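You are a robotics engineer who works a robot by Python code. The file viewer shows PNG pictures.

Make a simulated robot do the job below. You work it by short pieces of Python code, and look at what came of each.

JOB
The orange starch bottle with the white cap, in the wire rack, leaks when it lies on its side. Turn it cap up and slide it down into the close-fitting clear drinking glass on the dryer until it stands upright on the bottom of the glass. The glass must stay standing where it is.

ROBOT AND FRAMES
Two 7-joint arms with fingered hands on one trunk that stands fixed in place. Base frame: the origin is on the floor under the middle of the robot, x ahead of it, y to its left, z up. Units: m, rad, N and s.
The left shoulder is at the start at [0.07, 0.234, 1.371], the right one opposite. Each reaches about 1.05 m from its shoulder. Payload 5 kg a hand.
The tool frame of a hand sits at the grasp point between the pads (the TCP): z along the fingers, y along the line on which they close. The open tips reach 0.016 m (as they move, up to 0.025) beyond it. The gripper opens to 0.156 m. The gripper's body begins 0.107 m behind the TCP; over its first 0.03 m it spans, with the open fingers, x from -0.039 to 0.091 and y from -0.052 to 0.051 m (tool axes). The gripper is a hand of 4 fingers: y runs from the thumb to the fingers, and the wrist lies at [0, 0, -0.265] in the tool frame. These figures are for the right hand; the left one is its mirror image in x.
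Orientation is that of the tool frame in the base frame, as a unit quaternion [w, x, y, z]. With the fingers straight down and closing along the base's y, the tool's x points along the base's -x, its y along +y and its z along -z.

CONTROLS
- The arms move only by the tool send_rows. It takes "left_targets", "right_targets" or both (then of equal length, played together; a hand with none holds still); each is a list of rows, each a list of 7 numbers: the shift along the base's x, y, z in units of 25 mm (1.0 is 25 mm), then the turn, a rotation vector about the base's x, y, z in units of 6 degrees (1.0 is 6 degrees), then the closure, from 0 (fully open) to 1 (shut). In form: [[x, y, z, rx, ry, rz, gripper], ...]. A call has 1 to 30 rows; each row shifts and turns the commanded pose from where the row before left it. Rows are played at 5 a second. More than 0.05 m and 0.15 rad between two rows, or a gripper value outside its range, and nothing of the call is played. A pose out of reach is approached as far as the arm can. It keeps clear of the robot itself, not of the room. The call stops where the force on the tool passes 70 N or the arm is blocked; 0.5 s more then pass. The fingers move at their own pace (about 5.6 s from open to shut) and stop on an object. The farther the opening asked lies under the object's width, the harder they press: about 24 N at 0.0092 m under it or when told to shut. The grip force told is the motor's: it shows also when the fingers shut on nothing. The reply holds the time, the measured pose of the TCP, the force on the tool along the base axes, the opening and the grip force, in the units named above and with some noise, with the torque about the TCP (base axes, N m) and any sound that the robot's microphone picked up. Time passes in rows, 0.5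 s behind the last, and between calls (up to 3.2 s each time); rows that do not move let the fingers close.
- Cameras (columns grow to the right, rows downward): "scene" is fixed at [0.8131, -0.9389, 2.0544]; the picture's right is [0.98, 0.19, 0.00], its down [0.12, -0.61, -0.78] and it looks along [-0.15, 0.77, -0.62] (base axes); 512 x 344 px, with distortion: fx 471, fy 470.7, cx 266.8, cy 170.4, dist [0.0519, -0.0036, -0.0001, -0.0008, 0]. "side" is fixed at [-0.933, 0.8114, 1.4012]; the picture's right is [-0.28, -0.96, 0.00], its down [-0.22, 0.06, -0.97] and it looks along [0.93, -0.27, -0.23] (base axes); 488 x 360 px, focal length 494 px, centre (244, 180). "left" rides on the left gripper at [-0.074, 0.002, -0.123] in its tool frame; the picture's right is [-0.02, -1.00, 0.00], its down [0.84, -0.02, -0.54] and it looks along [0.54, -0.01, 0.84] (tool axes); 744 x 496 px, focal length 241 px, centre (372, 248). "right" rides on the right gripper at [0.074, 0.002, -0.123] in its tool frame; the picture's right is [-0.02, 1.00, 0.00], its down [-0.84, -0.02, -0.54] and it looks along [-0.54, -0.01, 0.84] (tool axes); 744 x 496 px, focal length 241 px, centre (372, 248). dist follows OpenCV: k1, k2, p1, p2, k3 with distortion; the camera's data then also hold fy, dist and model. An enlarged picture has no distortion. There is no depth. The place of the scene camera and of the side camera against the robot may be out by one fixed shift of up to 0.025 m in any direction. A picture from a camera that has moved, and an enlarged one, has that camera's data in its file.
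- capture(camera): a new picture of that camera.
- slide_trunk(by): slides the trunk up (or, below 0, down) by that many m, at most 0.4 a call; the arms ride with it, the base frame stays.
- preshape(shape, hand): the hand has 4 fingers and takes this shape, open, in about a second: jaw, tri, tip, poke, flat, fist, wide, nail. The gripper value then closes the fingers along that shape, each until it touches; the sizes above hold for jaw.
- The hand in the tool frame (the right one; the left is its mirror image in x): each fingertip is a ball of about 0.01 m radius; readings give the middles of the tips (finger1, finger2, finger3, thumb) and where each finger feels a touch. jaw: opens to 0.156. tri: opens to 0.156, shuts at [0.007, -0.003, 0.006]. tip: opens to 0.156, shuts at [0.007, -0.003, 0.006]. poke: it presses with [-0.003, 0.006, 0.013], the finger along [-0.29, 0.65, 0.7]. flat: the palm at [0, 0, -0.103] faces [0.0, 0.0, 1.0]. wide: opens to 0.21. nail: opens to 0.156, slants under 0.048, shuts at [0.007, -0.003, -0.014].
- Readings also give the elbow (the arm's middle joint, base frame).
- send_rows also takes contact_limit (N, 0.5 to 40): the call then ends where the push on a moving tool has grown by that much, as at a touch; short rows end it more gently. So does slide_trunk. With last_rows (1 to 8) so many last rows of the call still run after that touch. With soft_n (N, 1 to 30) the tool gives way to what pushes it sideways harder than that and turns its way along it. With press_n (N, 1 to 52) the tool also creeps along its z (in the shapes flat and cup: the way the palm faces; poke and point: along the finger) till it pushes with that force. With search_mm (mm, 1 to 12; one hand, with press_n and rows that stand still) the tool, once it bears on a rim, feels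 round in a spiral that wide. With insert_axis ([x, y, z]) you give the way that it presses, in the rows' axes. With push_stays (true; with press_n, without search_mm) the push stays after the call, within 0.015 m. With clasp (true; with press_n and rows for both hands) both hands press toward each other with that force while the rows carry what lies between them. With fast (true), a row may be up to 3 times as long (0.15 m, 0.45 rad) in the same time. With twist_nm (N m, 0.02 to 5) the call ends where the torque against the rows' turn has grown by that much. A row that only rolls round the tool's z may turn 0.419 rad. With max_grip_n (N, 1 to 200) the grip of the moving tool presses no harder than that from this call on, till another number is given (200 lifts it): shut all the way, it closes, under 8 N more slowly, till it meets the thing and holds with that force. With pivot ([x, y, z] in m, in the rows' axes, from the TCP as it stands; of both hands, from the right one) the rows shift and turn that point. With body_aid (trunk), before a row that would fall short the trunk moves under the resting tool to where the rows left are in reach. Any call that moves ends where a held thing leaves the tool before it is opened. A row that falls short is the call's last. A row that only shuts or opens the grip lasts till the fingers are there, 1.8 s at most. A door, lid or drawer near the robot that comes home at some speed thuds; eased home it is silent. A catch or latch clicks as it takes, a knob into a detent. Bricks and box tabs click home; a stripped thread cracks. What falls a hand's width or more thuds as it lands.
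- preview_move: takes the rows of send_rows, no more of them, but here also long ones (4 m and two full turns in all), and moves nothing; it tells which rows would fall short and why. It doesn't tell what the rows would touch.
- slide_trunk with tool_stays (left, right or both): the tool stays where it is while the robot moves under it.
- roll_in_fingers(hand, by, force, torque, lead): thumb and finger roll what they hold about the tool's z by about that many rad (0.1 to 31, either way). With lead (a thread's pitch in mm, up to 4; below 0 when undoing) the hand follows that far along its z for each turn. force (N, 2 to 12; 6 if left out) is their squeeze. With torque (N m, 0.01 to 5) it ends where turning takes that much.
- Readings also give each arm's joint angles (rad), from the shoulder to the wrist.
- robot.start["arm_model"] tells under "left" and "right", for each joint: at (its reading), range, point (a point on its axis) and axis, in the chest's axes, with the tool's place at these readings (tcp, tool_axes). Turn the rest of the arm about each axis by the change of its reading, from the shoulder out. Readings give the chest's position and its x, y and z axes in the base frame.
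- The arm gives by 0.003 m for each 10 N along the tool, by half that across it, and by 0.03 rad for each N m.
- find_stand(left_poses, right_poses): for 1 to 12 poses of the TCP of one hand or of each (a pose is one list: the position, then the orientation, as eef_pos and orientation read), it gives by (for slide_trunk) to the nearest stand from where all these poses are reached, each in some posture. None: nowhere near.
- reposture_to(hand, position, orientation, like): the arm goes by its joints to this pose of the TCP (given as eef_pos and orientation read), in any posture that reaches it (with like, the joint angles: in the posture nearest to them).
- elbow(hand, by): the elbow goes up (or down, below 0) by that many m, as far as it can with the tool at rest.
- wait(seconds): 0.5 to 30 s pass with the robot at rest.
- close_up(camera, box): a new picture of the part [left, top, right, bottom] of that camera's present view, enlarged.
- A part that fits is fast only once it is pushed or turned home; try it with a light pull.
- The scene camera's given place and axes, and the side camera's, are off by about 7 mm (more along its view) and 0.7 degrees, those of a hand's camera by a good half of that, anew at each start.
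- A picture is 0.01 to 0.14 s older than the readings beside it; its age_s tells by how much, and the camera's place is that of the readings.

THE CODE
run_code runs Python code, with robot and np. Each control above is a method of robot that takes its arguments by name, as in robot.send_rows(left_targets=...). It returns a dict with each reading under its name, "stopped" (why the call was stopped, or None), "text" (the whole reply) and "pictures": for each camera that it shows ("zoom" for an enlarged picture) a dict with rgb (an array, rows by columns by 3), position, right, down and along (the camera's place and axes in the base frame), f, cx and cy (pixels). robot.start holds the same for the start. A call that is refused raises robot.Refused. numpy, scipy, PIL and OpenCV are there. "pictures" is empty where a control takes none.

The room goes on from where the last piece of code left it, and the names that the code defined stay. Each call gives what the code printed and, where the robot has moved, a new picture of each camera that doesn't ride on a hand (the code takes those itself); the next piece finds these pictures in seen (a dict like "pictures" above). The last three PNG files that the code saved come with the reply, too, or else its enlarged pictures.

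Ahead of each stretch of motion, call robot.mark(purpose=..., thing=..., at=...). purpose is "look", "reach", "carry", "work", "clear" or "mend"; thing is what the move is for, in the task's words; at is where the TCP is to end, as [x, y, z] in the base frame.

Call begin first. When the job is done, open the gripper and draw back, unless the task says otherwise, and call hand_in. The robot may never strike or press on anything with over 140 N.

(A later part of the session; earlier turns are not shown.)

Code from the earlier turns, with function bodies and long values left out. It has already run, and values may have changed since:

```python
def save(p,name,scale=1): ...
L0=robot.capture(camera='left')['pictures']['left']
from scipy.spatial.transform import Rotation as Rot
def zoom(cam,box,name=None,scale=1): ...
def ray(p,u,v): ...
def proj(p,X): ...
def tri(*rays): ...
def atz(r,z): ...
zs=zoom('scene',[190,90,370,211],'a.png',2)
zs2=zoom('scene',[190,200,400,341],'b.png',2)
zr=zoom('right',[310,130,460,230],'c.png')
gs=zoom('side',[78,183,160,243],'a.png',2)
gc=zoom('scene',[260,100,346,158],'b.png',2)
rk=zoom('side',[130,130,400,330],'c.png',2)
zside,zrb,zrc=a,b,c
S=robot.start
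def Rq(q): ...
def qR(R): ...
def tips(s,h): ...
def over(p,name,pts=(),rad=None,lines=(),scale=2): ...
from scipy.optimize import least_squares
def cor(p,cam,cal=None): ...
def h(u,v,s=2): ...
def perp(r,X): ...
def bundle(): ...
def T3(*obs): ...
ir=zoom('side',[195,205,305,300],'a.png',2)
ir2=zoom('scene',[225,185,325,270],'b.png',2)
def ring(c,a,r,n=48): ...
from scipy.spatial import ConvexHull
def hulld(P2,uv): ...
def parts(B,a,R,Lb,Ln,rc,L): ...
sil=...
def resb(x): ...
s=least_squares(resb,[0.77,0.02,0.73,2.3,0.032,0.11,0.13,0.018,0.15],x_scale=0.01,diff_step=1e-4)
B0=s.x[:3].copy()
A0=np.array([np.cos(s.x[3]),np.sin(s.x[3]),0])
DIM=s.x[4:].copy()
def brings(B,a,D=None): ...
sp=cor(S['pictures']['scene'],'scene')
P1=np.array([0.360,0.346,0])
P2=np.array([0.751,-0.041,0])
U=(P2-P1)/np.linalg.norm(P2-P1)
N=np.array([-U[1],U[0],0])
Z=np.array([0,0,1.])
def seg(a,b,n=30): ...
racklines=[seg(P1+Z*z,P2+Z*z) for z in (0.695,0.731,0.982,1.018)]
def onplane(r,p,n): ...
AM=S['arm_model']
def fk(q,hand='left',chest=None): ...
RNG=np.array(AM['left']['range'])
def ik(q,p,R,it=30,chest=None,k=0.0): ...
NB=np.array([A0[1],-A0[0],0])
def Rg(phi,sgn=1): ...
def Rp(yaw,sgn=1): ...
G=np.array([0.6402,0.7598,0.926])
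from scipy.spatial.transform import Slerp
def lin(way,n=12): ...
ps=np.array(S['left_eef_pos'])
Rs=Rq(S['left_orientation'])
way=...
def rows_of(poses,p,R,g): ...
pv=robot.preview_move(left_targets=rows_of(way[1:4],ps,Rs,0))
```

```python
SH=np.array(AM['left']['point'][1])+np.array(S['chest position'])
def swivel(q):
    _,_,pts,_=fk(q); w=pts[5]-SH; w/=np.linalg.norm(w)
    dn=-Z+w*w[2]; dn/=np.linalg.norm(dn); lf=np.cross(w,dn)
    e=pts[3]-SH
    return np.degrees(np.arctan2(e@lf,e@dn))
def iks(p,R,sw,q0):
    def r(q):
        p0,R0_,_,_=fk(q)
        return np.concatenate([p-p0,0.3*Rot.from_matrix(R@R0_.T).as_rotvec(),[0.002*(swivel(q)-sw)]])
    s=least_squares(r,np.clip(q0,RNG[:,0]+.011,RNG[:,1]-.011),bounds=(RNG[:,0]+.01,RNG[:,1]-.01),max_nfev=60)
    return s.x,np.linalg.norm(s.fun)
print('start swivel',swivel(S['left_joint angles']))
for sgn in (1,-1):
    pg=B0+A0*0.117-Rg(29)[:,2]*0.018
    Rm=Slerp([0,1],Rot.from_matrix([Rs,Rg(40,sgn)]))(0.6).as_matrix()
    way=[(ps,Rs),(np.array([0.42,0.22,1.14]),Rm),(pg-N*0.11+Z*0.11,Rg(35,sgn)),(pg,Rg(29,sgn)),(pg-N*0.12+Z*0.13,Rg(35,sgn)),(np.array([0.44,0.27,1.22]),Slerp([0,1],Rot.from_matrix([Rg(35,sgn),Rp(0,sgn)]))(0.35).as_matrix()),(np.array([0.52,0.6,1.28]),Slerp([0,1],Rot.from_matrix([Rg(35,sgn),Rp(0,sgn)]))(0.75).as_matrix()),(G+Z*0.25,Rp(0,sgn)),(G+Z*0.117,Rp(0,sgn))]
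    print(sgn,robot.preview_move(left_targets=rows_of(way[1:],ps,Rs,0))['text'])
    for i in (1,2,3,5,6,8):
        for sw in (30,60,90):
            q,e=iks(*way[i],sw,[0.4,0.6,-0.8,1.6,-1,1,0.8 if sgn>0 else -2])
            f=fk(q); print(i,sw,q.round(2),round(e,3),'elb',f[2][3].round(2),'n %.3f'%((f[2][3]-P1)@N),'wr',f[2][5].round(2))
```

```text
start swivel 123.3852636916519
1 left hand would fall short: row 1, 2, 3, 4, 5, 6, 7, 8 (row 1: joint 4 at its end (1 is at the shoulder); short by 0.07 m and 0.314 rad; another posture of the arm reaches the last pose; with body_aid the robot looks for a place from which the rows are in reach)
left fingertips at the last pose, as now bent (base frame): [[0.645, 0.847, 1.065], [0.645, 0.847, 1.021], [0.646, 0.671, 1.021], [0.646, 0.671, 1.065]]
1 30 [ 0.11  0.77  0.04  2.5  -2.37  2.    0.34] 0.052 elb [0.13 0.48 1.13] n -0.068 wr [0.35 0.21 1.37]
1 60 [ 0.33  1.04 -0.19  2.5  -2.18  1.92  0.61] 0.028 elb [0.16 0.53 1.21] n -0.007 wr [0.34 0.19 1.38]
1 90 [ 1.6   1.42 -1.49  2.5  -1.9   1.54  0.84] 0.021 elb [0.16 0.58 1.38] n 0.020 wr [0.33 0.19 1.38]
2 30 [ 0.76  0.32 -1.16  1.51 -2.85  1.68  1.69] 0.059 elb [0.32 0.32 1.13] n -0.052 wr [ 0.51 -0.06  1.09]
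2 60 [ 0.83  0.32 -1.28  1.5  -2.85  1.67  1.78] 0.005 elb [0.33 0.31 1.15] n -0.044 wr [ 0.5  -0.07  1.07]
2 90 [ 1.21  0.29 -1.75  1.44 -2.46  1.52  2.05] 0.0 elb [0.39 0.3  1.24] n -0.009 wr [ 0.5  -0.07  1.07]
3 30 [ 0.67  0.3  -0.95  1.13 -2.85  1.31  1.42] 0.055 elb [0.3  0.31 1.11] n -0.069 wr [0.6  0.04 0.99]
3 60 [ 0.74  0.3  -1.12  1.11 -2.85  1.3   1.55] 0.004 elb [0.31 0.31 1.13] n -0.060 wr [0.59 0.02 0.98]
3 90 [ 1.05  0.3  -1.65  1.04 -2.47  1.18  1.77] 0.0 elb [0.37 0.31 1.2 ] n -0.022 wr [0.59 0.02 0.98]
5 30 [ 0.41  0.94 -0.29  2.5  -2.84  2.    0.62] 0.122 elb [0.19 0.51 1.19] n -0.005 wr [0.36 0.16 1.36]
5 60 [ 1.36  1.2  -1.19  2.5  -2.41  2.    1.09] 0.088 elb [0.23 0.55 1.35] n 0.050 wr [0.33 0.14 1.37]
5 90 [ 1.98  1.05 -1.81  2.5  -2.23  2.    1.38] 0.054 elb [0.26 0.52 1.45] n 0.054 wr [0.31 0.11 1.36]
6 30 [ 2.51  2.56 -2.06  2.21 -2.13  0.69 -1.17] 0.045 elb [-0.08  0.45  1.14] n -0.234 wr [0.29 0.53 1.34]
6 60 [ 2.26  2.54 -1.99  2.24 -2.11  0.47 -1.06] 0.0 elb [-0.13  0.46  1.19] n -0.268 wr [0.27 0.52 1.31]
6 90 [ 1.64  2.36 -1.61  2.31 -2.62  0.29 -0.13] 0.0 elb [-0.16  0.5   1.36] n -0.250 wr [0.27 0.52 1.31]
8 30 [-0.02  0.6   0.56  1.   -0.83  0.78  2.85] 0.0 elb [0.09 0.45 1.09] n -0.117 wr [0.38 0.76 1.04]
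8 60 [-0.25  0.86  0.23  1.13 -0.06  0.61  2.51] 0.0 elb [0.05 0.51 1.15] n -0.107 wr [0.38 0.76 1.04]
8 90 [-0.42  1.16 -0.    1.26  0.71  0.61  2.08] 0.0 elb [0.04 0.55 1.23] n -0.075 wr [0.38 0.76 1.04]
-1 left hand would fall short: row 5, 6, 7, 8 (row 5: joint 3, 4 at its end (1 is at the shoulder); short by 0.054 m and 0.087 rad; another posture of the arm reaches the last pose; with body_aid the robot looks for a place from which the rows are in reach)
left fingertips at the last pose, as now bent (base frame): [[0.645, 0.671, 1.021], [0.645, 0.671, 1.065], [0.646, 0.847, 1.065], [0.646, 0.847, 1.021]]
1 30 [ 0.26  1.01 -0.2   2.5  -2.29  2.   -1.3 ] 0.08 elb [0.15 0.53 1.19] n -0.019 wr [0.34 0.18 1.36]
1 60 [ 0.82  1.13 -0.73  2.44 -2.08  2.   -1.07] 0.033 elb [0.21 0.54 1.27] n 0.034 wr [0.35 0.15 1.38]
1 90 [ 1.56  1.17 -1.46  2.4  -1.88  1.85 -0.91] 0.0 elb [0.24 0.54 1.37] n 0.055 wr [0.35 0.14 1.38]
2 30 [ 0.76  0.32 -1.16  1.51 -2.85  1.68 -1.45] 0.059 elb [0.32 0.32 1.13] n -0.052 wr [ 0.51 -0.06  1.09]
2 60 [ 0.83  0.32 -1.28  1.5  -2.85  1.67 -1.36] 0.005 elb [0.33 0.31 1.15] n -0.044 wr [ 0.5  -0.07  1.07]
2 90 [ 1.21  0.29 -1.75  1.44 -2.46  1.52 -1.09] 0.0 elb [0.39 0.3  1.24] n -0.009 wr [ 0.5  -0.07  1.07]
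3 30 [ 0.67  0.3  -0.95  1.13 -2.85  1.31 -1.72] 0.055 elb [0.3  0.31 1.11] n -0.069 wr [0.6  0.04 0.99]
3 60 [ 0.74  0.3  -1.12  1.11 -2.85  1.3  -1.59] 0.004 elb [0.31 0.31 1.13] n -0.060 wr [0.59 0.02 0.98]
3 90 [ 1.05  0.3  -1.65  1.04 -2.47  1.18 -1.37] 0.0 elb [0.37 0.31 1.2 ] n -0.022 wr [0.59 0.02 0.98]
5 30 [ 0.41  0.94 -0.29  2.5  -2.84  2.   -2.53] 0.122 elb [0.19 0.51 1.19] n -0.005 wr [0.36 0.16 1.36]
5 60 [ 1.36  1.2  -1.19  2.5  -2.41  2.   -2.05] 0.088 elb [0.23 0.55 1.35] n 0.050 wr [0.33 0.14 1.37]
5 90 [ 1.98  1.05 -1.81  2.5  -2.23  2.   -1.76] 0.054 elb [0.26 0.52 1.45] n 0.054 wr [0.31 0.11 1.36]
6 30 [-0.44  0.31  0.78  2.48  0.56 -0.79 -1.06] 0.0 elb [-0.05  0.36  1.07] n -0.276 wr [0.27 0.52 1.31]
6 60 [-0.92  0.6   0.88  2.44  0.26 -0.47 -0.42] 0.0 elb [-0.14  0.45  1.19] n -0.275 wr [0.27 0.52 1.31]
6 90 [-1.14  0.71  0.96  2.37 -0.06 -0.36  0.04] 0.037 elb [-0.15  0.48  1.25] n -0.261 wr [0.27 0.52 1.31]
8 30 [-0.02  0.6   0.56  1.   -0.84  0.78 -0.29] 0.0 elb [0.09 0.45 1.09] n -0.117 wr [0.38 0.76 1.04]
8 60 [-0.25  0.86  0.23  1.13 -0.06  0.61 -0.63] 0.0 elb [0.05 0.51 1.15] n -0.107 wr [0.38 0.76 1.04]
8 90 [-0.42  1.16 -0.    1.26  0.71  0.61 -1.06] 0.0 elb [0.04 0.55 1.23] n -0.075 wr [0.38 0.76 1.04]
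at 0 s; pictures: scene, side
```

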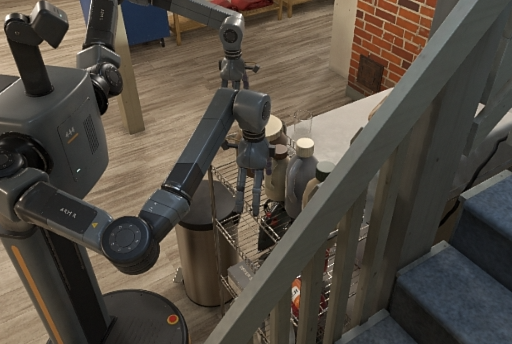

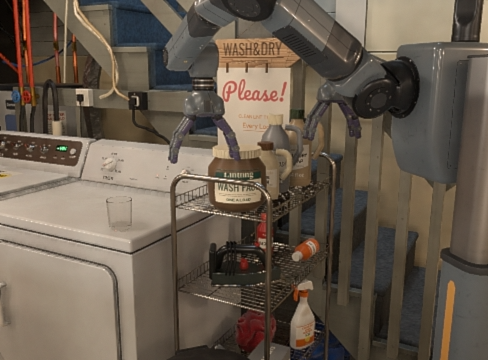

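```python
def dseg(P,a,b):
    a=np.array(a,float);b=np.array(b,float);v=b-a
    t=np.clip((P-a)@v/(v@v),0,1); return np.linalg.norm(P-a-t[:,None]*v,axis=1)
def dbox(Q,lo,hi):
    lo=np.array(lo);hi=np.array(hi); d=np.abs(Q-(lo+hi)/2)-(hi-lo)/2
    return np.linalg.norm(np.maximum(d,0),axis=1)+np.minimum(d.max(1),0)
def dcyl(P,c,r,z0,z1):
    d=np.stack([np.linalg.norm(P[:,:2]-c,axis=1)-r,np.abs(P[:,2]-(z0+z1)/2)-(z1-z0)/2],1)
    return np.linalg.norm(np.maximum(d,0),axis=1)+np.minimum(d.max(1),0)
fr=fk(S['right_joint angles'],'right'); pr=np.array(S['right_eef_pos'])
def obst(P):
    Q=np.stack([(P-P1)@U,(P-P1)@N,P[:,2]],1)
    o={}
    o['top']=dbox(Q,[0,-.002,.978],[.55,.345,1.02])
    o['floor']=dbox(Q,[0,0,.3],[.55,.345,.698])
    o['rail']=dbox(Q,[0,0,.69],[.55,0,.731])-0.002
    o['hoop']=np.min([dseg(Q,[u,*a],[u,*b]) for u in(-.008,.556) for a,b in (((.004,0),(.004,1.05)),((.004,1.05),(.018,1.076)),((.018,1.076),(.045,1.087)),((.045,1.087),(.32,1.087)),((.338,1.07),(.338,0)))],0)-0.01
    o['jar']=dcyl(P,[.535,.398],.09,.98,1.176)
    o['jugs']=np.minimum(dbox(Q,[.18,.05,.98],[.3,.25,1.18]),dbox(Q,[.29,.04,.98],[.55,.25,1.28]))
    o['iron']=np.minimum(dseg(P,[.56,.255,.73],[.62,.45,.73])-.03,dseg(P,[.577,.31,.80],[.62,.45,.80])-.04)
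    o['red']=dcyl(P,[.793,.214],.035,.69,.88)
    o['dryer']=dbox(Q,[-.22,.37,0],[.5,1.8,.914])
    o['stair']=0.59-Q[:,0]
    o['chest']=dbox(P,[-.12,-.15,1.08],[.14,.15,1.5])-0.015
    o['rarm']=np.min([dseg(P,fr[2][3],fr[2][5])-.055,dseg(P,fr[2][1],fr[2][3])-.075,dseg(P,fr[2][5],pr+Z*.13)-.055,dbox(P-pr,[-.034,-.099,-.016],[.034,.099,.08]),np.linalg.norm(P-pr-[-.076,0,.128],axis=1)-.022],0)
    return o
def handsph(w):
    y=w/2+.01; zt=.006+.009*(1-((y-.049)/.039)**2)
    y2=np.interp(y,[.01,.043,.088],[.042,.058,.073])
    L=[[0,0,-.265,.052],[0,0,-.23,.046],[0,0,-.195,.03],[0,0,-.16,.045],[-.078,0,-.128,.021],[-.06,0,-.14,.015],[.04,0,-.135,.018]]
    for sx in(-1,1):
        for sy in(-1,1):
            L.append([.018*sx,.03*sy,-.128,.027])
            b=np.array([.022*sx,.037*sy,-.11,.012]);k=np.array([.022*sx,y2*sy,-.053,.012]);d=np.array([.022*sx,y*sy,zt-.026,.0105]);t=np.array([.022*sx,y*sy,zt,.01])
            L+=list(np.linspace(b,k,4)[1:])+list(np.linspace(k,d,5)[1:])+list(np.linspace(d,t,4)[1:])
    return np.array(L)
BOT=np.array([[.117-s_,0,.018,.031] for s_ in(.03,.05,.075,.1)]+[[.117-.008,.023*np.cos(a),.018+.023*np.sin(a),.009] for a in np.arange(8)*np.pi/4])
def body(q,HS):
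    p,R,pts,_=fk(q)
    A=np.vstack([np.linspace(pts[2],pts[3],4)[1:],np.linspace(pts[3],pts[4],3)[1:],np.linspace(pts[4],pts[5],9)[1:-1]])
    r=np.concatenate([[.055,.055,.072,.06,.055],[.047]*7,HS[:,3]])
    return np.vstack([A,p+HS[:,:3]@R.T]),r,p,R
def clear(q,HS):
    P,r,_,_=body(q,HS); return {k:(round(float((v-r).min()),3),int((v-r).argmin())) for k,v in obst(P).items()}
def cshow(q,HS,th=0.05): return {k:v for k,v in clear(q,HS).items() if v[0]<th}
HS=handsph(0.068)
for phi in (26,28,30,32):
    R=Rg(phi); pg=B0+A0*0.117-R[:,2]*0.019
    for sw in (70,90,110):
        q,e=iks(pg,R,sw,[1.05,.3,-1.65,1.04,-2.47,1.18,1.77]); print(phi,sw,q.round(2),round(e,4),cshow(q,HS))
```

```text
26 70 [ 0.84  0.32 -1.26  1.07 -2.68  1.26  1.58] 0.0 {'top': (-0.011, 8), 'floor': (0.005, 62), 'rail': (0.001, 58), 'hoop': (0.013, 2), 'jar': (0.028, 4), 'jugs': (0.021, 5)}
26 90 [ 1.06  0.32 -1.64  1.03 -2.4   1.16  1.72] 0.0 {'top': (-0.011, 9), 'floor': (0.005, 40), 'rail': (0.001, 58), 'jar': (0.014, 3), 'jugs': (-0.005, 4)}
26 110 [ 1.26  0.24 -2.02  1.   -2.1   1.02  1.83] 0.0 {'top': (-0.008, 10), 'floor': (0.005, 40), 'rail': (0.001, 58), 'jar': (0.024, 3), 'jugs': (-0.017, 4), 'rarm': (0.025, 6)}
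28 70 [ 0.83  0.32 -1.27  1.08 -2.72  1.27  1.61] 0.0 {'top': (-0.007, 8), 'floor': (0.003, 62), 'rail': (-0.001, 58), 'hoop': (0.013, 2), 'jar': (0.033, 4), 'jugs': (0.026, 5)}
28 90 [ 1.05  0.31 -1.64  1.04 -2.44  1.17  1.76] 0.0 {'top': (-0.007, 9), 'floor': (0.003, 62), 'rail': (-0.001, 58), 'jar': (0.018, 3), 'jugs': (-0.002, 4)}
28 110 [ 1.25  0.23 -2.02  1.01 -2.15  1.04  1.88] 0.0 {'top': (-0.001, 10), 'floor': (0.003, 40), 'rail': (-0.001, 58), 'jar': (0.027, 3), 'jugs': (-0.012, 4), 'rarm': (0.027, 6)}
30 70 [ 0.83  0.31 -1.28  1.09 -2.77  1.28  1.64] 0.0 {'top': (-0.002, 7), 'floor': (0.002, 62), 'rail': (-0.003, 58), 'hoop': (0.013, 2), 'jar': (0.038, 4), 'jugs': (0.031, 5)}
30 90 [ 1.05  0.3  -1.65  1.05 -2.49  1.19  1.79] 0.0 {'top': (-0.001, 9), 'floor': (0.002, 62), 'rail': (-0.003, 58), 'jar': (0.022, 3), 'jugs': (0.002, 4)}
30 110 [ 1.25  0.22 -2.02  1.02 -2.2   1.06  1.91] 0.0 {'top': (0.004, 9), 'floor': (0.002, 40), 'rail': (-0.003, 58), 'jar': (0.03, 3), 'jugs': (-0.007, 4), 'rarm': (0.029, 6)}
32 70 [ 0.82  0.31 -1.29  1.1  -2.81  1.29  1.67] 0.0 {'top': (0.002, 7), 'floor': (0.0, 40), 'rail': (-0.005, 58), 'hoop': (0.014, 2), 'jar': (0.043, 4), 'jugs': (0.034, 4)}
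32 90 [ 1.04  0.29 -1.66  1.06 -2.53  1.2   1.82] 0.0 {'top': (0.003, 8), 'floor': (0.0, 62), 'rail': (-0.005, 58), 'jar': (0.025, 3), 'jugs': (0.005, 4)}
32 110 [ 1.24  0.21 -2.02  1.02 -2.24  1.08  1.95] 0.0 {'top': (0.009, 9), 'floor': (0.0, 40), 'rail': (-0.005, 58), 'jar': (0.034, 3), 'jugs': (-0.002, 4), 'rarm': (0.033, 6)}
at 0 s; pictures: none, as the robot has not moved
```

```python
def wlines(q,hand,chest=None):
    p,R,pts,axs=fk(q,hand,chest); c=pts[5];a=axs[5]
    return [ring(c+a*d,a,0.035) for d in(-.04,.04)]+[seg(c-a*.04,c+a*.04),seg(c,p),seg(c,pts[4]),ring(pts[3]+axs[3]*.05,axs[3],.05),ring(pts[3]-axs[3]*.05,axs[3],.05)]
w1=zoom('scene',[190,70,310,150]); over(cor(w1,'scene'),'a.png',lines=wlines(S['right_joint angles'],'right'))
w2=zoom('side',[140,0,300,118]); over(cor(w2,'side'),'b.png',lines=wlines(S['left_joint angles'],'left'))
w3=zoom('scene',[170,0,290,80]); over(cor(w3,'scene'),'c.png',lines=wlines(S['left_joint angles'],'left'))
```

```text
at 0 s; pictures: a.png, b.png, c.png
```

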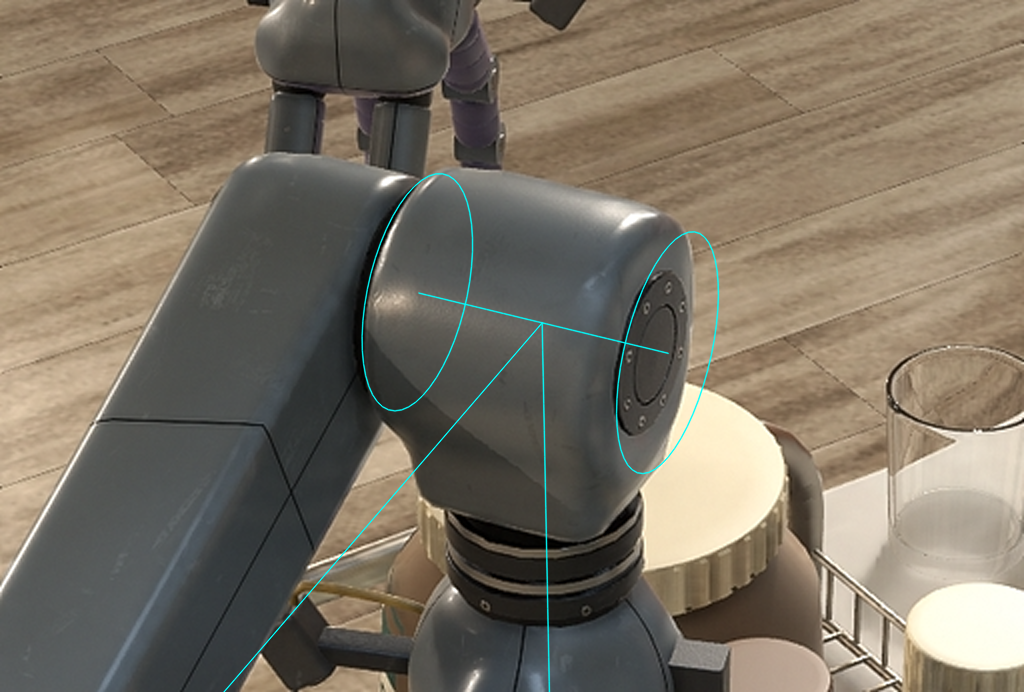

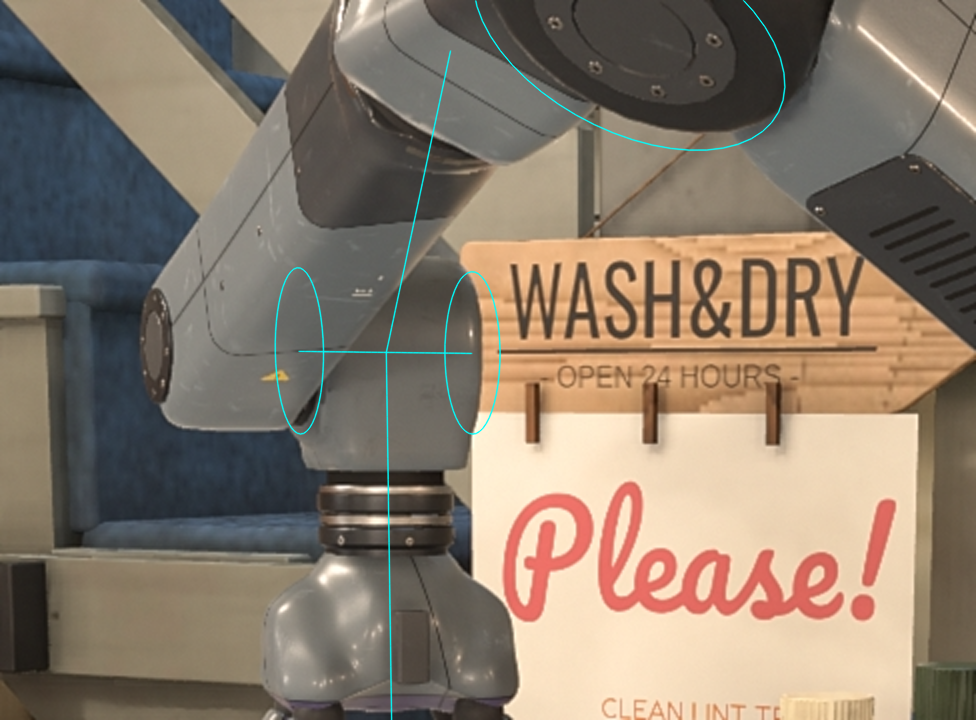

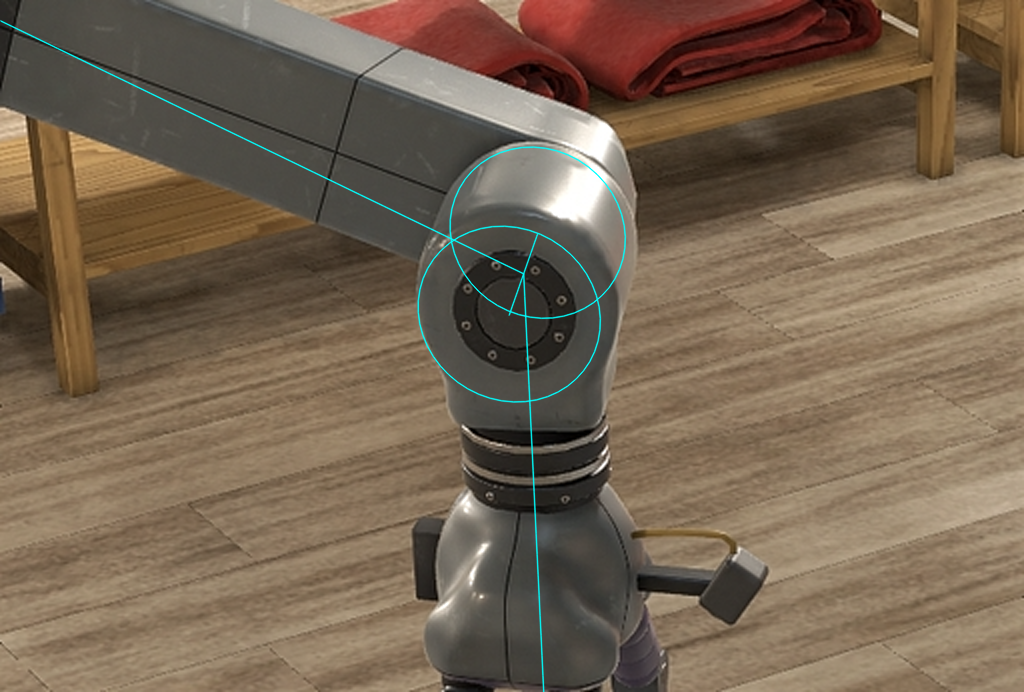

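```python
_ob=obst
def obst(P):
    o=_ob(P)
    o['rarm']=np.min([dseg(P,fr[2][3],fr[2][4])-.06,dseg(P,fr[2][4],fr[2][5]-.07*fr[3][5])-.046,dseg(P,fr[2][1],fr[2][3])-.075,dseg(P,fr[2][5],pr+Z*.13)-.052,dbox(P-pr,[-.034,-.099,-.016],[.034,.099,.08]),np.linalg.norm(P-pr-[-.076,0,.128],axis=1)-.022],0)
    return o
ang=np.arange(8)*np.pi/4
def body(q,HS):
    p,R,pts,axs=fk(q); a=axs[5]; z=R[:,2]; e=np.cross(a,z); c=pts[5]
    rg=.023*(np.cos(ang)[:,None]*z+np.sin(ang)[:,None]*e)
    A=np.vstack([np.linspace(pts[2],pts[3],4)[1:],np.linspace(pts[3],pts[4],3)[1:],np.linspace(pts[4],c+.07*a,9)[1:],c+a*.021+rg,c-a*.021+rg,[c+z*.042+a*.02*i+e*.018*j for i in(-1,1) for j in(-1,1)]])
    r=np.concatenate([[.055,.055,.072,.06,.055],[.046]*8,[.017]*16,[.016]*4,HS[:,3]])
    return np.vstack([A,p+HS[:,:3]@R.T]),r,p,R
_hs=handsph
def handsph(w): return _hs(w)[2:]
HS=handsph(0.068)
for phi in (24,26,28,30):
    R=Rg(phi); pg=B0+A0*0.117-R[:,2]*0.021
    for sw in (20,35,50,70,90):
        q,e=iks(pg,R,sw,[.6,.3,-.6,1.04,0,-1.4,-1.77]); print(phi,sw,q.round(2),round(e,4),cshow(q,HS))
```

```text
24 20 [ 0.43  0.08 -0.81  1.14 -0.06 -1.35 -1.67] 0.0 {'top': (0.001, 21), 'floor': (0.008, 59), 'rail': (0.003, 78), 'jugs': (0.04, 30), 'chest': (0.022, 0)}
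24 35 [ 0.53  0.2  -1.03  1.18  0.14 -1.35 -1.54] 0.0 {'top': (0.001, 21), 'floor': (0.008, 59), 'rail': (0.003, 78), 'hoop': (0.045, 2), 'jugs': (0.039, 29), 'chest': (0.045, 0)}
24 50 [ 0.66  0.29 -1.26  1.21  0.32 -1.33 -1.41] 0.0 {'top': (0.0, 28), 'floor': (0.008, 59), 'rail': (0.003, 78), 'hoop': (0.018, 2), 'jugs': (0.037, 29)}
24 70 [ 0.87  0.35 -1.59  1.25  0.56 -1.26 -1.24] 0.0 {'top': (-0.001, 28), 'floor': (0.008, 59), 'rail': (0.003, 78), 'hoop': (0.012, 2), 'jugs': (0.035, 29)}
24 90 [ 1.1   0.34 -1.91  1.29  0.77 -1.15 -1.09] 0.0 {'top': (-0.002, 28), 'floor': (0.008, 59), 'rail': (0.003, 78), 'jar': (0.025, 3), 'jugs': (0.027, 4)}
26 20 [ 0.42  0.08 -0.82  1.14 -0.1  -1.34 -1.65] 0.0 {'top': (0.01, 21), 'floor': (0.006, 59), 'rail': (0.002, 78), 'jugs': (0.049, 29), 'chest': (0.021, 0)}
26 35 [ 0.53  0.2  -1.04  1.18  0.09 -1.35 -1.51] 0.0 {'top': (0.01, 21), 'floor': (0.006, 59), 'rail': (0.002, 78), 'hoop': (0.047, 2), 'jugs': (0.047, 29), 'chest': (0.044, 0)}
26 50 [ 0.66  0.28 -1.27  1.21  0.28 -1.33 -1.38] 0.0 {'top': (0.009, 28), 'floor': (0.006, 59), 'rail': (0.002, 78), 'hoop': (0.019, 2), 'jugs': (0.045, 29)}
26 70 [ 0.87  0.35 -1.6   1.25  0.52 -1.26 -1.21] 0.0 {'top': (0.008, 28), 'floor': (0.006, 59), 'rail': (0.002, 78), 'hoop': (0.011, 2), 'jugs': (0.044, 29)}
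26 90 [ 1.09  0.34 -1.93  1.29  0.74 -1.16 -1.05] 0.0 {'top': (0.007, 29), 'floor': (0.006, 59), 'rail': (0.002, 78), 'jar': (0.026, 2), 'jugs': (0.03, 4)}
28 20 [ 0.41  0.08 -0.83  1.14 -0.14 -1.33 -1.62] 0.0 {'top': (0.019, 21), 'floor': (0.005, 59), 'rail': (0.0, 77), 'chest': (0.021, 0)}
28 35 [ 0.52  0.19 -1.06  1.18  0.05 -1.34 -1.49] 0.0 {'top': (0.018, 29), 'floor': (0.005, 59), 'rail': (0.0, 77), 'hoop': (0.049, 2), 'chest': (0.043, 0)}
28 50 [ 0.65  0.28 -1.29  1.21  0.24 -1.33 -1.36] 0.0 {'top': (0.017, 29), 'floor': (0.005, 59), 'rail': (0.0, 77), 'hoop': (0.02, 2)}
28 70 [ 0.87  0.34 -1.62  1.25  0.48 -1.27 -1.18] 0.0 {'top': (0.015, 4), 'floor': (0.005, 59), 'rail': (0.0, 77), 'hoop': (0.011, 2)}
28 90 [ 1.09  0.33 -1.94  1.29  0.7  -1.18 -1.02] 0.0 {'top': (0.014, 29), 'floor': (0.005, 59), 'rail': (0.0, 77), 'jar': (0.027, 2), 'jugs': (0.033, 4)}
30 20 [ 0.4   0.08 -0.84  1.14 -0.18 -1.32 -1.6 ] 0.0 {'top': (0.028, 21), 'floor': (0.004, 59), 'rail': (-0.002, 77), 'chest': (0.02, 0)}
30 35 [ 0.51  0.19 -1.07  1.17  0.01 -1.34 -1.46] 0.0 {'top': (0.026, 29), 'floor': (0.004, 59), 'rail': (-0.002, 77), 'chest': (0.042, 0)}
30 50 [ 0.65  0.27 -1.3   1.21  0.2  -1.33 -1.33] 0.0 {'top': (0.024, 29), 'floor': (0.004, 59), 'rail': (-0.002, 77), 'hoop': (0.021, 2)}
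30 70 [ 0.86  0.33 -1.63  1.25  0.44 -1.28 -1.15] 0.0 {'top': (0.015, 4), 'floor': (0.004, 59), 'rail': (-0.002, 77), 'hoop': (0.011, 2)}
30 90 [ 1.08  0.32 -1.96  1.29  0.66 -1.19 -0.99] 0.0 {'top': (0.022, 29), 'floor': (0.004, 59), 'rail': (-0.002, 77), 'jar': (0.028, 2), 'jugs': (0.036, 4)}
at 0 s; pictures: none, as the robot has not moved
```

```python
import time
q0=np.array(S['left_joint angles'])
Rgr=Rg(26); pgr=B0+A0*0.117-Rgr[:,2]*0.021
Rpre=Rg(30); ppre=B0+A0*0.117-Rgr[:,2]*0.095
qpre,e=iks(ppre,Rpre,45,[.6,.3,-1.1,1.3,0,-1.4,-1.5]); print(qpre,e,ppre,cshow(qpre,HS))
def optpath(Q0,HS,marg=0.045,fixend=True,extra=None,sub=3,wt=3.0,nfev=40):
    n=len(Q0)
    def full(x): return np.vstack([Q0[:1],x.reshape(-1,7),Q0[-1:]])
    def segres(qa,qb,i):
        B=[body(qa+(qb-qa)*t,HS) for t in np.linspace(0,1,sub+1)]
        P=np.vstack([b[0] for b in B[1:]]); r=np.concatenate([b[1] for b in B[1:]])
        o=obst(P); c=np.concatenate([np.maximum(0,marg-(v-r).reshape(sub,-1).min(1)) for v in o.values()])
        out=[(qb-qa)*[1,1,.8,1,.6,.6,.4],wt*(B[-1][2]-B[0][2]),25*c]
        if extra: out.append(extra(qb,B[-1],i))
        return np.concatenate(out)
    def res(x):
        Q=full(x); return np.concatenate([segres(Q[i],Q[i+1],i) for i in range(n-1)])
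    m=len(segres(Q0[0],Q0[1],0)); sp=np.zeros((m*(n-1),7*(n-2)))
    for j in range(n-2): sp[m*j:m*(j+2),7*j:7*j+7]=1
    lo=np.tile(RNG[:,0]+.12,n-2);hi=np.tile(RNG[:,1]-.12,n-2)
    s=least_squares(res,np.clip(Q0[1:-1].ravel(),lo+1e-3,hi-1e-3),bounds=(lo,hi),jac_sparsity=sp,max_nfev=nfev,diff_step=None)
    return full(s.x),s.cost
def showpath(Q,HS,th=0.05):
    for q in Q:
        p,R,pts,_=fk(q); print(q.round(2),'p',p.round(2),'z',R[:,2].round(2),'cap',(-R[:,0]).round(2),'sw %.0f'%swivel(q),cshow(q,HS,th))
HSo=handsph(0.156)
showpath(np.linspace(q0,qpre,11),HSo)
t=time.time();Q,c=optpath(np.linspace(q0,qpre,11),handsph(0.11),nfev=60);print(c,time.time()-t);showpath(Q,HSo)
```

```text
[ 0.6044  0.31   -1.2132  1.4343  0.1601 -1.5237 -1.3651] 2.5502886362769984e-14 [0.6638 0.0821 0.8136] {'top': (0.012, 38), 'rail': (0.036, 59), 'hoop': (0.021, 2), 'jugs': (0.038, 38)}
[ 0.45  2.25 -0.72  1.93 -1.04  1.23 -1.69] p [0.41 0.53 1.18] z [ 0.  0. -1.] cap [ 1. -0.  0.] sw 123 {'jar': (0.011, 48)}
[ 0.46  2.06 -0.77  1.88 -0.92  0.96 -1.66] p [0.51 0.48 1.15] z [ 0.28 -0.23 -0.93] cap [0.96 0.12 0.25] sw 116 {'hoop': (0.025, 59), 'jar': (-0.029, 70)}
[ 0.48  1.86 -0.82  1.83 -0.8   0.68 -1.63] p [0.6  0.43 1.14] z [ 0.52 -0.38 -0.77] cap [0.85 0.35 0.4 ] sw 108 {'top': (0.048, 81), 'hoop': (0.017, 78), 'jar': (-0.02, 70), 'jugs': (-0.007, 48)}
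[ 0.49  1.67 -0.87  1.78 -0.68  0.41 -1.59] p [0.68 0.4  1.13] z [ 0.71 -0.41 -0.58] cap [0.69 0.6  0.41] sw 101 {'top': (0.024, 81), 'jar': (-0.029, 71), 'jugs': (-0.011, 70)}
[ 0.51  1.47 -0.92  1.73 -0.56  0.13 -1.56] p [0.74 0.39 1.11] z [ 0.84 -0.35 -0.42] cap [0.49 0.82 0.3 ] sw 94 {'top': (-0.002, 81), 'hoop': (0.022, 12), 'jar': (-0.041, 34), 'jugs': (-0.005, 61)}
[ 0.53  1.28 -0.97  1.68 -0.44 -0.15 -1.53] p [0.79 0.38 1.08] z [ 0.91 -0.21 -0.35] cap [0.26 0.96 0.12] sw 86 {'top': (-0.03, 78), 'hoop': (-0.018, 11), 'jar': (-0.084, 12), 'jugs': (-0.033, 60)}
[ 0.54  1.09 -1.02  1.63 -0.32 -0.42 -1.5 ] p [0.81 0.35 1.02] z [ 0.93 -0.05 -0.37] cap [ 0.03  1.   -0.05] sw 78 {'top': (-0.028, 73), 'hoop': (-0.033, 8), 'jar': (-0.107, 11), 'jugs': (-0.068, 34), 'dryer': (0.049, 59)}
[ 0.56  0.89 -1.07  1.58 -0.2  -0.7  -1.46] p [0.81 0.31 0.96] z [ 0.87  0.09 -0.48] cap [-0.2   0.96 -0.18] sw 70 {'top': (-0.045, 12), 'hoop': (-0.042, 6), 'jar': (-0.045, 10), 'jugs': (-0.09, 34), 'red': (0.012, 81)}
[ 0.57  0.7  -1.12  1.53 -0.08 -0.97 -1.43] p [0.78 0.25 0.89] z [ 0.75  0.2  -0.63] cap [-0.41  0.89 -0.21] sw 61 {'top': (-0.058, 12), 'hoop': (-0.043, 4), 'jar': (0.017, 7), 'jugs': (-0.054, 34), 'red': (-0.0, 81)}
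[ 0.59  0.5  -1.16  1.48  0.04 -1.25 -1.4 ] p [0.73 0.17 0.84] z [ 0.58  0.27 -0.77] cap [-0.56  0.81 -0.14] sw 53 {'top': (-0.04, 33), 'hoop': (-0.007, 3), 'jugs': (-0.026, 34), 'red': (-0.005, 48)}
[ 0.6   0.31 -1.21  1.43  0.16 -1.52 -1.37] p [0.66 0.08 0.81] z [ 0.38  0.33 -0.87] cap [-0.65  0.76  0.  ] sw 45 {'top': (0.012, 38), 'rail': (0.044, 59), 'hoop': (0.021, 2), 'jugs': (0.038, 38)}
14.363610783121937 7.8955512046813965
[ 0.45  2.25 -0.72  1.93 -1.04  1.23 -1.69] p [0.41 0.53 1.18] z [ 0.  0. -1.] cap [ 1. -0.  0.] sw 123 {'jar': (0.011, 48)}
[ 0.59  2.23 -0.59  1.77 -0.75  1.24 -1.69] p [0.5  0.51 1.34] z [ 0.35 -0.2  -0.91] cap [0.93 0.14 0.33] sw 112 {}
[ 0.53  2.08 -0.6   1.74 -0.68  0.96 -1.6 ] p [0.59 0.49 1.32] z [ 0.55 -0.3  -0.78] cap [0.83 0.33 0.45] sw 108 {}
[ 0.48  1.92 -0.6   1.73 -0.65  0.66 -1.54] p [0.67 0.48 1.3 ] z [ 0.73 -0.33 -0.6 ] cap [0.67 0.52 0.53] sw 104 {}
[ 0.44  1.77 -0.58  1.72 -0.7   0.47 -1.52] p [0.71 0.46 1.29] z [ 0.81 -0.33 -0.48] cap [0.57 0.6  0.56] sw 99 {}
[ 0.47  1.63 -0.6   1.65 -0.72  0.58 -1.72] p [0.72 0.43 1.25] z [ 0.76 -0.44 -0.48] cap [0.65 0.47 0.59] sw 92 {'jugs': (0.041, 70)}
[ 0.66  1.16 -0.62  1.74  0.88 -1.04 -1.59] p [0.79 0.49 1.14] z [ 0.68  0.07 -0.73] cap [-0.65  0.5  -0.57] sw 69 {}
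[ 0.88  0.86 -0.7   1.81 -0.11 -1.26 -1.83] p [0.83 0.41 1.41] z [ 0.87  0.48 -0.12] cap [-0.49  0.85 -0.18] sw 54 {}
[ 0.11  0.58 -1.52  1.56 -0.77 -1.41 -0.74] p [0.4  0.12 0.69] z [ 0.76  0.29 -0.58] cap [-0.47  0.86 -0.18] sw 28 {}
[ 0.27  0.42 -1.37  1.37 -1.15 -1.51 -1.12] p [0.58 0.09 0.86] z [ 0.94  0.35 -0.04] cap [-0.35  0.93  0.07] sw 38 {'top': (0.02, 48), 'rail': (0.035, 59)}
[ 0.6   0.31 -1.21  1.43  0.16 -1.52 -1.37] p [0.66 0.08 0.81] z [ 0.38  0.33 -0.87] cap [-0.65  0.76  0.  ] sw 45 {'top': (0.012, 38), 'rail': (0.044, 59), 'hoop': (0.021, 2), 'jugs': (0.038, 38)}
at 0 s; pictures: none, as the robot has not moved
```

```python
def ikw(w,sw,q0):
    def r(x):
        q=np.concatenate([x,q0[4:]]); return np.concatenate([fk(q)[2][5]-w,[.002*(swivel(q)-sw)]])
    s=least_squares(r,q0[:4],bounds=(RNG[:4,0],RNG[:4,1])); return np.concatenate([s.x,q0[4:]])
v1=ikw(np.array([.29,.47,1.33]),85,np.array([.3,1.6,-.6,2.3,-.8,.8,-1.6]))
v2=ikw(np.array([.22,.32,1.10]),60,np.array([-.3,.9,-.5,2.3,-.5,-.3,-1.5]))
v3=ikw(np.array([.36,.10,1.05]),50,np.array([0.1,.5,-1,2.,-.1,-1.0,-1.5]))
Rin=Rg(34); pin=B0+A0*0.117-Rgr[:,2]*0.095-NB*0.035
qin,e=iks(pin,Rin,40,qpre)
showpath([v1,v2,v3,qin],HSo)
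Qi=np.vstack([np.linspace(a,b,4)[:-1] for a,b in zip([q0,v1,v2,v3],[v1,v2,v3,qin])]+[qin])
t=time.time();Q,c=optpath(Qi,HSo,nfev=150);print(c,time.time()-t);showpath(Q,HSo)
```

```text
[ 1.71  2.28 -1.94  2.36 -0.8   0.8  -1.6 ] p [0.44 0.29 1.21] z [ 0.58 -0.68 -0.46] cap [0.82 0.49 0.3 ] sw 85 {'jar': (-0.01, 59)}
[-1.12  0.62  0.07  2.41 -0.5  -0.3  -1.5 ] p [0.45 0.28 0.97] z [ 0.85 -0.15 -0.5 ] cap [-0.18  0.81 -0.56] sw 60 {'top': (-0.018, 48), 'hoop': (-0.012, 38), 'jar': (-0.032, 48), 'jugs': (0.047, 70)}
[ 0.23  0.8  -1.22  2.08 -0.1  -1.   -1.5 ] p [0.51 0.04 0.84] z [ 0.58 -0.22 -0.78] cap [-0.1   0.94 -0.33] sw 50 {}
[ 0.53  0.26 -1.22  1.45  0.02 -1.58 -1.33] p [0.64 0.06 0.81] z [ 0.42  0.36 -0.83] cap [-0.65  0.76 -0.  ] sw 40 {'top': (0.039, 38), 'hoop': (0.038, 2)}
0.9369614061666163 12.287964582443237
[ 0.45  2.25 -0.72  1.93 -1.04  1.23 -1.69] p [0.41 0.53 1.18] z [ 0.  0. -1.] cap [ 1. -0.  0.] sw 123 {'jar': (0.011, 48)}
[ 0.51  2.24 -0.71  2.12 -0.92  1.45 -1.99] p [0.33 0.42 1.18] z [-0.24 -0.16 -0.96] cap [ 0.89 -0.44 -0.15] sw 121 {}
[ 0.54  2.16 -0.7   2.23 -0.74  1.34 -1.69] p [0.35 0.3  1.2 ] z [-0.18 -0.41 -0.9 ] cap [ 0.97 -0.24 -0.08] sw 116 {'hoop': (0.045, 59), 'jar': (0.048, 55)}
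[ 0.5   2.   -0.79  2.3  -0.65  1.05 -1.61] p [0.37 0.21 1.17] z [-0.07 -0.64 -0.76] cap [ 0.99 -0.1  -0.01] sw 111 {}
[ 0.44  1.81 -0.92  2.36 -0.62  0.69 -1.58] p [0.4  0.12 1.13] z [ 0.08 -0.8  -0.6 ] cap [1.   0.1  0.01] sw 105 {'jar': (0.045, 12), 'jugs': (0.045, 35)}
[ 0.37  1.6  -1.05  2.39 -0.57  0.29 -1.52] p [0.43 0.06 1.1 ] z [ 0.28 -0.85 -0.45] cap [ 0.92  0.37 -0.13] sw 95 {'hoop': (0.045, 12)}
[ 0.31  1.38 -1.16  2.34 -0.5  -0.   -1.46] p [0.45 0.02 1.04] z [ 0.43 -0.81 -0.41] cap [ 0.75  0.57 -0.34] sw 83 {}
[ 0.28  1.17 -1.23  2.25 -0.44 -0.26 -1.42] p [0.48 0.   0.98] z [ 0.55 -0.71 -0.45] cap [ 0.54  0.71 -0.46] sw 72 {}
[ 0.28  0.98 -1.27  2.14 -0.37 -0.52 -1.42] p [ 0.51 -0.    0.93] z [ 0.64 -0.55 -0.53] cap [ 0.32  0.82 -0.47] sw 61 {}
[ 0.3   0.79 -1.28  2.01 -0.31 -0.79 -1.4 ] p [ 0.55 -0.    0.88] z [ 0.69 -0.36 -0.63] cap [ 0.08  0.9  -0.42] sw 52 {'top': (0.048, 45)}
[ 0.35  0.6  -1.26  1.86 -0.23 -1.08 -1.38] p [0.59 0.01 0.84] z [ 0.69 -0.11 -0.72] cap [-0.19  0.93 -0.32] sw 45 {}
[ 0.4   0.42 -1.22  1.68 -0.14 -1.34 -1.35] p [0.61 0.03 0.82] z [ 0.6   0.14 -0.79] cap [-0.45  0.87 -0.19] sw 40 {}
[ 0.53  0.26 -1.22  1.45  0.02 -1.58 -1.33] p [0.64 0.06 0.81] z [ 0.42  0.36 -0.83] cap [-0.65  0.76 -0.  ] sw 40 {'top': (0.039, 38), 'hoop': (0.038, 2)}
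at 0 s; pictures: none, as the robot has not moved
```

```python
Qin=Q.copy()
Qin[1]=[0.48,2.23,-0.71,2.10,-0.90,1.33,-1.71]
Qin[2]=[0.51,2.15,-0.72,2.23,-0.76,1.30,-1.68]
showpath(Qin[:4],handsph(0.13))
HB=np.vstack([handsph(0.06),BOT])
def extra(q,b,i): 
    up=-b[3][2,0]
    return np.array([0.12*(1-up),3*max(0,-up)])
for yaw,sw,qi in ((25,60,[-.2,.9,0,1.5,-2.2,-.4,-1.6]),(25,80,[-.2,.9,0,1.5,-2.2,-.4,-1.6]),(10,60,[-.2,.9,0,1.5,-2.2,-.4,-1.6])):
    qa,e=iks(G+Z*(0.081+0.117+0.03)-Rp(yaw)[:,2]*.02,Rp(yaw),sw,qi); qb,e2=iks(G+Z*0.117-Rp(yaw)[:,2]*.02,Rp(yaw),sw,qa); print(yaw,sw,e,e2); showpath([qa,qb],HB)
qa,e=iks(G+Z*(0.081+0.117+0.03)-Rp(30)[:,2]*.02,Rp(30),65,[-.2,.9,0,1.5,-2.2,-.4,-1.6])
Qi=np.vstack([Qin[:2:-1],np.linspace(Qin[3],qa,6)[1:]])
Qout,c=optpath(Qi,HB,extra=extra,nfev=200);print(c);showpath(Qout,HB)
```

```text
[ 0.45  2.25 -0.72  1.93 -1.04  1.23 -1.69] p [0.41 0.53 1.18] z [ 0.  0. -1.] cap [ 1. -0.  0.] sw 123 {'jar': (0.017, 47)}
[ 0.48  2.23 -0.71  2.1  -0.9   1.33 -1.71] p [0.37 0.41 1.17] z [-0.14 -0.19 -0.97] cap [ 0.98 -0.14 -0.11] sw 121 {}
[ 0.51  2.15 -0.72  2.23 -0.76  1.3  -1.68] p [0.34 0.3  1.18] z [-0.19 -0.4  -0.9 ] cap [ 0.97 -0.22 -0.1 ] sw 117 {'hoop': (0.031, 59)}
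[ 0.5   2.   -0.79  2.3  -0.65  1.05 -1.61] p [0.37 0.21 1.17] z [-0.07 -0.64 -0.76] cap [ 0.99 -0.1  -0.01] sw 111 {}
25 60 5.775660611710155e-09 2.916563401842943e-09
[-0.51  0.81  0.61  1.56 -1.72 -0.05 -2.07] p [0.62 0.75 1.15] z [ 0.91  0.42 -0.  ] cap [0. 0. 1.] sw 60 {}
[-0.41  0.73  0.56  1.47 -2.78 -0.1  -1.11] p [0.62 0.75 1.04] z [0.91 0.42 0.  ] cap [-0. -0.  1.] sw 60 {'dryer': (0.011, 92)}
25 80 2.726548792478174e-14 1.3600343010064158e-09
[-0.78  1.05  0.58  1.56 -1.42 -0.29 -2.07] p [0.62 0.75 1.15] z [0.91 0.42 0.  ] cap [ 0. -0.  1.] sw 80 {}
[-0.54  0.99  0.31  1.36 -1.84 -0.37 -1.74] p [0.62 0.75 1.04] z [ 0.91  0.42 -0.  ] cap [0. 0. 1.] sw 80 {'dryer': (0.011, 89)}
10 60 0.04673402906494432 0.041495910979581475
[-0.73  1.    0.75  1.56 -2.85 -0.19 -0.7 ] p [0.62 0.75 1.15] z [0.97 0.24 0.06] cap [-0.06 -0.01  1.  ] sw 79 {}
[-0.5   0.93  0.48  1.35 -2.85 -0.34 -0.84] p [0.62 0.75 1.04] z [0.97 0.24 0.04] cap [-0.04 -0.01  1.  ] sw 77 {'dryer': (0.01, 92)}
1.2692917500082768
[ 0.53  0.26 -1.22  1.45  0.02 -1.58 -1.33] p [0.64 0.06 0.81] z [ 0.42  0.36 -0.83] cap [-0.65  0.76 -0.  ] sw 40 {'top': (0.039, 38), 'rail': (0.035, 85), 'hoop': (0.028, 88)}
[ 0.31  0.37 -1.16  1.72 -0.28 -1.56 -1.78] p [0.58 0.06 0.85] z [ 0.58  0.31 -0.76] cap [-0.27  0.95  0.17] sw 33 {'top': (0.049, 41)}
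[ 0.11  0.47 -1.05  1.89 -0.51 -1.24 -2.  ] p [0.58 0.04 0.88] z [ 0.76  0.07 -0.65] cap [0.03 0.99 0.14] sw 28 {'top': (0.047, 41)}
[-0.09  0.56 -0.91  2.02 -0.69 -0.88 -2.16] p [0.56 0.03 0.93] z [ 0.86 -0.16 -0.49] cap [0.29 0.94 0.19] sw 26 {'top': (0.045, 48), 'chest': (0.045, 7)}
[-0.26  0.65 -0.73  2.12 -0.82 -0.52 -2.23] p [0.55 0.03 0.99] z [ 0.87 -0.37 -0.32] cap [0.45 0.85 0.26] sw 29 {'top': (0.048, 35), 'chest': (0.047, 8)}
[-0.42  0.72 -0.52  2.21 -0.91 -0.18 -2.23] p [0.52 0.03 1.05] z [ 0.81 -0.56 -0.17] cap [0.58 0.74 0.34] sw 36 {}
[-0.56  0.78 -0.28  2.3  -0.96  0.14 -2.16] p [0.49 0.04 1.11] z [ 0.69 -0.72 -0.07] cap [0.68 0.61 0.4 ] sw 44 {'rarm': (0.045, 48)}
[-0.64  0.8  -0.    2.39 -0.97  0.42 -2.04] p [0.47 0.06 1.2 ] z [ 0.56 -0.83 -0.01] cap [0.74 0.49 0.46] sw 51 {'rarm': (0.045, 59)}
[-0.69  0.76  0.31  2.39 -0.91  0.73 -1.92] p [0.45 0.11 1.25] z [ 0.46 -0.89  0.  ] cap [0.77 0.4  0.49] sw 54 {}
[-0.71  0.71  0.5   2.33 -0.81  0.74 -1.9 ] p [0.49 0.2  1.28] z [ 0.61 -0.79  0.05] cap [0.68 0.55 0.48] sw 55 {'rarm': (0.047, 85)}
[-0.66  0.7   0.58  2.24 -0.79  0.55 -1.93] p [0.55 0.31 1.31] z [ 0.81 -0.58  0.11] cap [0.45 0.73 0.52] sw 54 {'jugs': (0.045, 86)}
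[-0.62  0.71  0.62  2.13 -0.78  0.33 -1.93] p [0.6  0.43 1.31] z [ 0.94 -0.3   0.14] cap [0.2  0.85 0.49] sw 53 {}
[-0.57  0.73  0.6   2.   -0.8   0.1  -2.01] p [0.63 0.54 1.29] z [ 0.99 -0.    0.13] cap [-0.07  0.84  0.54] sw 53 {'jar': (0.045, 93)}
[-0.57  0.8   0.56  1.83 -0.95 -0.1  -2.31] p [0.64 0.65 1.22] z [0.96 0.27 0.04] cap [-0.17  0.47  0.86] sw 58 {}
[-0.56  0.88  0.47  1.62 -1.09 -0.3  -2.61] p [0.62 0.75 1.15] z [ 0.87  0.5  -0.  ] cap [0. 0. 1.] sw 65 {}
at 0 s; pictures: none, as the robot has not moved
```

```python
from scipy.interpolate import CubicSpline, PchipInterpolator
from scipy.spatial.transform import RotationSpline
def pose(s,hh='left'): return np.array(s[hh+'_eef_pos']),Rq(s[hh+'_orientation'])
def smooth(way,vp=0.028,vr=0.11,ease=(True,True)):
    P=np.array([w[0] for w in way]); Rr=Rot.from_matrix([w[1] for w in way])
    d=np.maximum(np.linalg.norm(np.diff(P,axis=0),axis=1)/vp,(Rr[1:]*Rr[:-1].inv()).magnitude()/vr)
    t=np.concatenate([[0],np.cumsum(d)]); cs=CubicSpline(t,P,bc_type='natural'); rs=RotationSpline(t,Rr)
    n=int(np.ceil(t[-1]))+int(ease[0])+int(ease[1]); w=np.ones(n)
    if ease[0]: w[:2]*=[.35,.7][:n]
    if ease[1]: w[-2:]*=[.7,.35][-n:]
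    tt=np.cumsum(w)/w.sum()*t[-1]
    return [(cs(x),rs(x).as_matrix()) for x in tt]
wayA=[(ps,Rs)]+[fk(q)[:2] for q in Qin[1:]]
wayA[1]=(np.array([.372,.42,1.187]),wayA[1][1]); wayA[2]=(np.array([.35,.31,1.195]),wayA[2][1])
legA=smooth(wayA[:4])
print(len(legA),robot.preview_move(left_targets=rows_of(legA,ps,Rs,0.55))['text'])
for dsw in (-25,0,20):
    q=q0
    for i,(p,R) in enumerate(legA):
        f=(i+1)/len(legA); q,e=iks(p,R,123+(-12+dsw)*f,q)
        if i%2==1: print(dsw,i,p.round(2),q.round(2),round(e,3),cshow(q,handsph(max(.07,.156-.0055*i))))
```

```text
15 every row is in reach
left fingertips at the last pose, as now bent (base frame): [[0.401, 0.266, 1.104], [0.357, 0.271, 1.104], [0.343, 0.137, 1.218], [0.387, 0.133, 1.217]]
-25 1 [0.4  0.51 1.18] [ 0.53  2.19 -0.74  1.95 -1.07  1.32 -1.67] 0.0 {'jar': (0.016, 48)}
-25 3 [0.38 0.46 1.18] [ 0.61  2.12 -0.75  2.01 -1.05  1.43 -1.65] 0.0 {'jar': (0.039, 48)}
-25 5 [0.37 0.41 1.19] [ 0.7   2.05 -0.78  2.06 -1.02  1.51 -1.61] 0.0 {}
-25 7 [0.35 0.36 1.19] [ 0.82  1.98 -0.85  2.12 -0.98  1.55 -1.56] 0.0 {'jar': (0.047, 55)}
-25 9 [0.35 0.31 1.19] [ 0.98  1.91 -1.    2.18 -0.94  1.53 -1.49] 0.0 {}
-25 11 [0.36 0.26 1.18] [ 1.25  1.85 -1.3   2.23 -0.94  1.43 -1.41] 0.0 {}
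-25 13 [0.37 0.22 1.17] [ 1.64  1.81 -1.73  2.25 -0.98  1.32 -1.35] 0.0 {}
0 1 [0.4  0.51 1.18] [ 0.48  2.23 -0.72  1.96 -1.02  1.28 -1.69] 0.0 {'jar': (0.016, 48)}
0 3 [0.38 0.46 1.18] [ 0.5   2.21 -0.71  2.02 -0.96  1.35 -1.7 ] 0.0 {'jar': (0.039, 48)}
0 5 [0.37 0.41 1.19] [ 0.51  2.19 -0.69  2.08 -0.9   1.4  -1.7 ] 0.0 {}
0 7 [0.35 0.36 1.19] [ 0.53  2.16 -0.69  2.14 -0.82  1.41 -1.69] 0.0 {'jar': (0.047, 55)}
0 9 [0.35 0.31 1.19] [ 0.54  2.13 -0.7   2.2  -0.75  1.35 -1.66] 0.0 {}
0 11 [0.36 0.26 1.18] [ 0.54  2.08 -0.74  2.26 -0.69  1.22 -1.63] 0.0 {}
0 13 [0.37 0.22 1.17] [ 0.51  2.02 -0.78  2.29 -0.65  1.08 -1.62] 0.0 {}
20 1 [0.4  0.51 1.18] [ 0.44  2.26 -0.71  1.96 -0.98  1.25 -1.72] 0.0 {'jar': (0.016, 48)}
20 3 [0.38 0.46 1.18] [ 0.42  2.28 -0.69  2.02 -0.89  1.29 -1.75] 0.0 {'jar': (0.039, 48)}
20 5 [0.37 0.41 1.19] [ 0.4   2.3  -0.66  2.09 -0.79  1.31 -1.78] 0.0 {}
20 7 [0.35 0.36 1.19] [ 0.39  2.32 -0.64  2.16 -0.68  1.31 -1.81] 0.0 {'jar': (0.047, 55)}
20 9 [0.35 0.31 1.19] [ 0.36  2.33 -0.63  2.23 -0.57  1.24 -1.83] 0.0 {}
20 11 [0.36 0.26 1.18] [ 0.31  2.32 -0.64  2.29 -0.44  1.1  -1.86] 0.0 {}
20 13 [0.37 0.22 1.17] [ 0.22  2.3  -0.63  2.35 -0.32  0.95 -1.92] 0.0 {}
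at 0 s; pictures: scene, side
```

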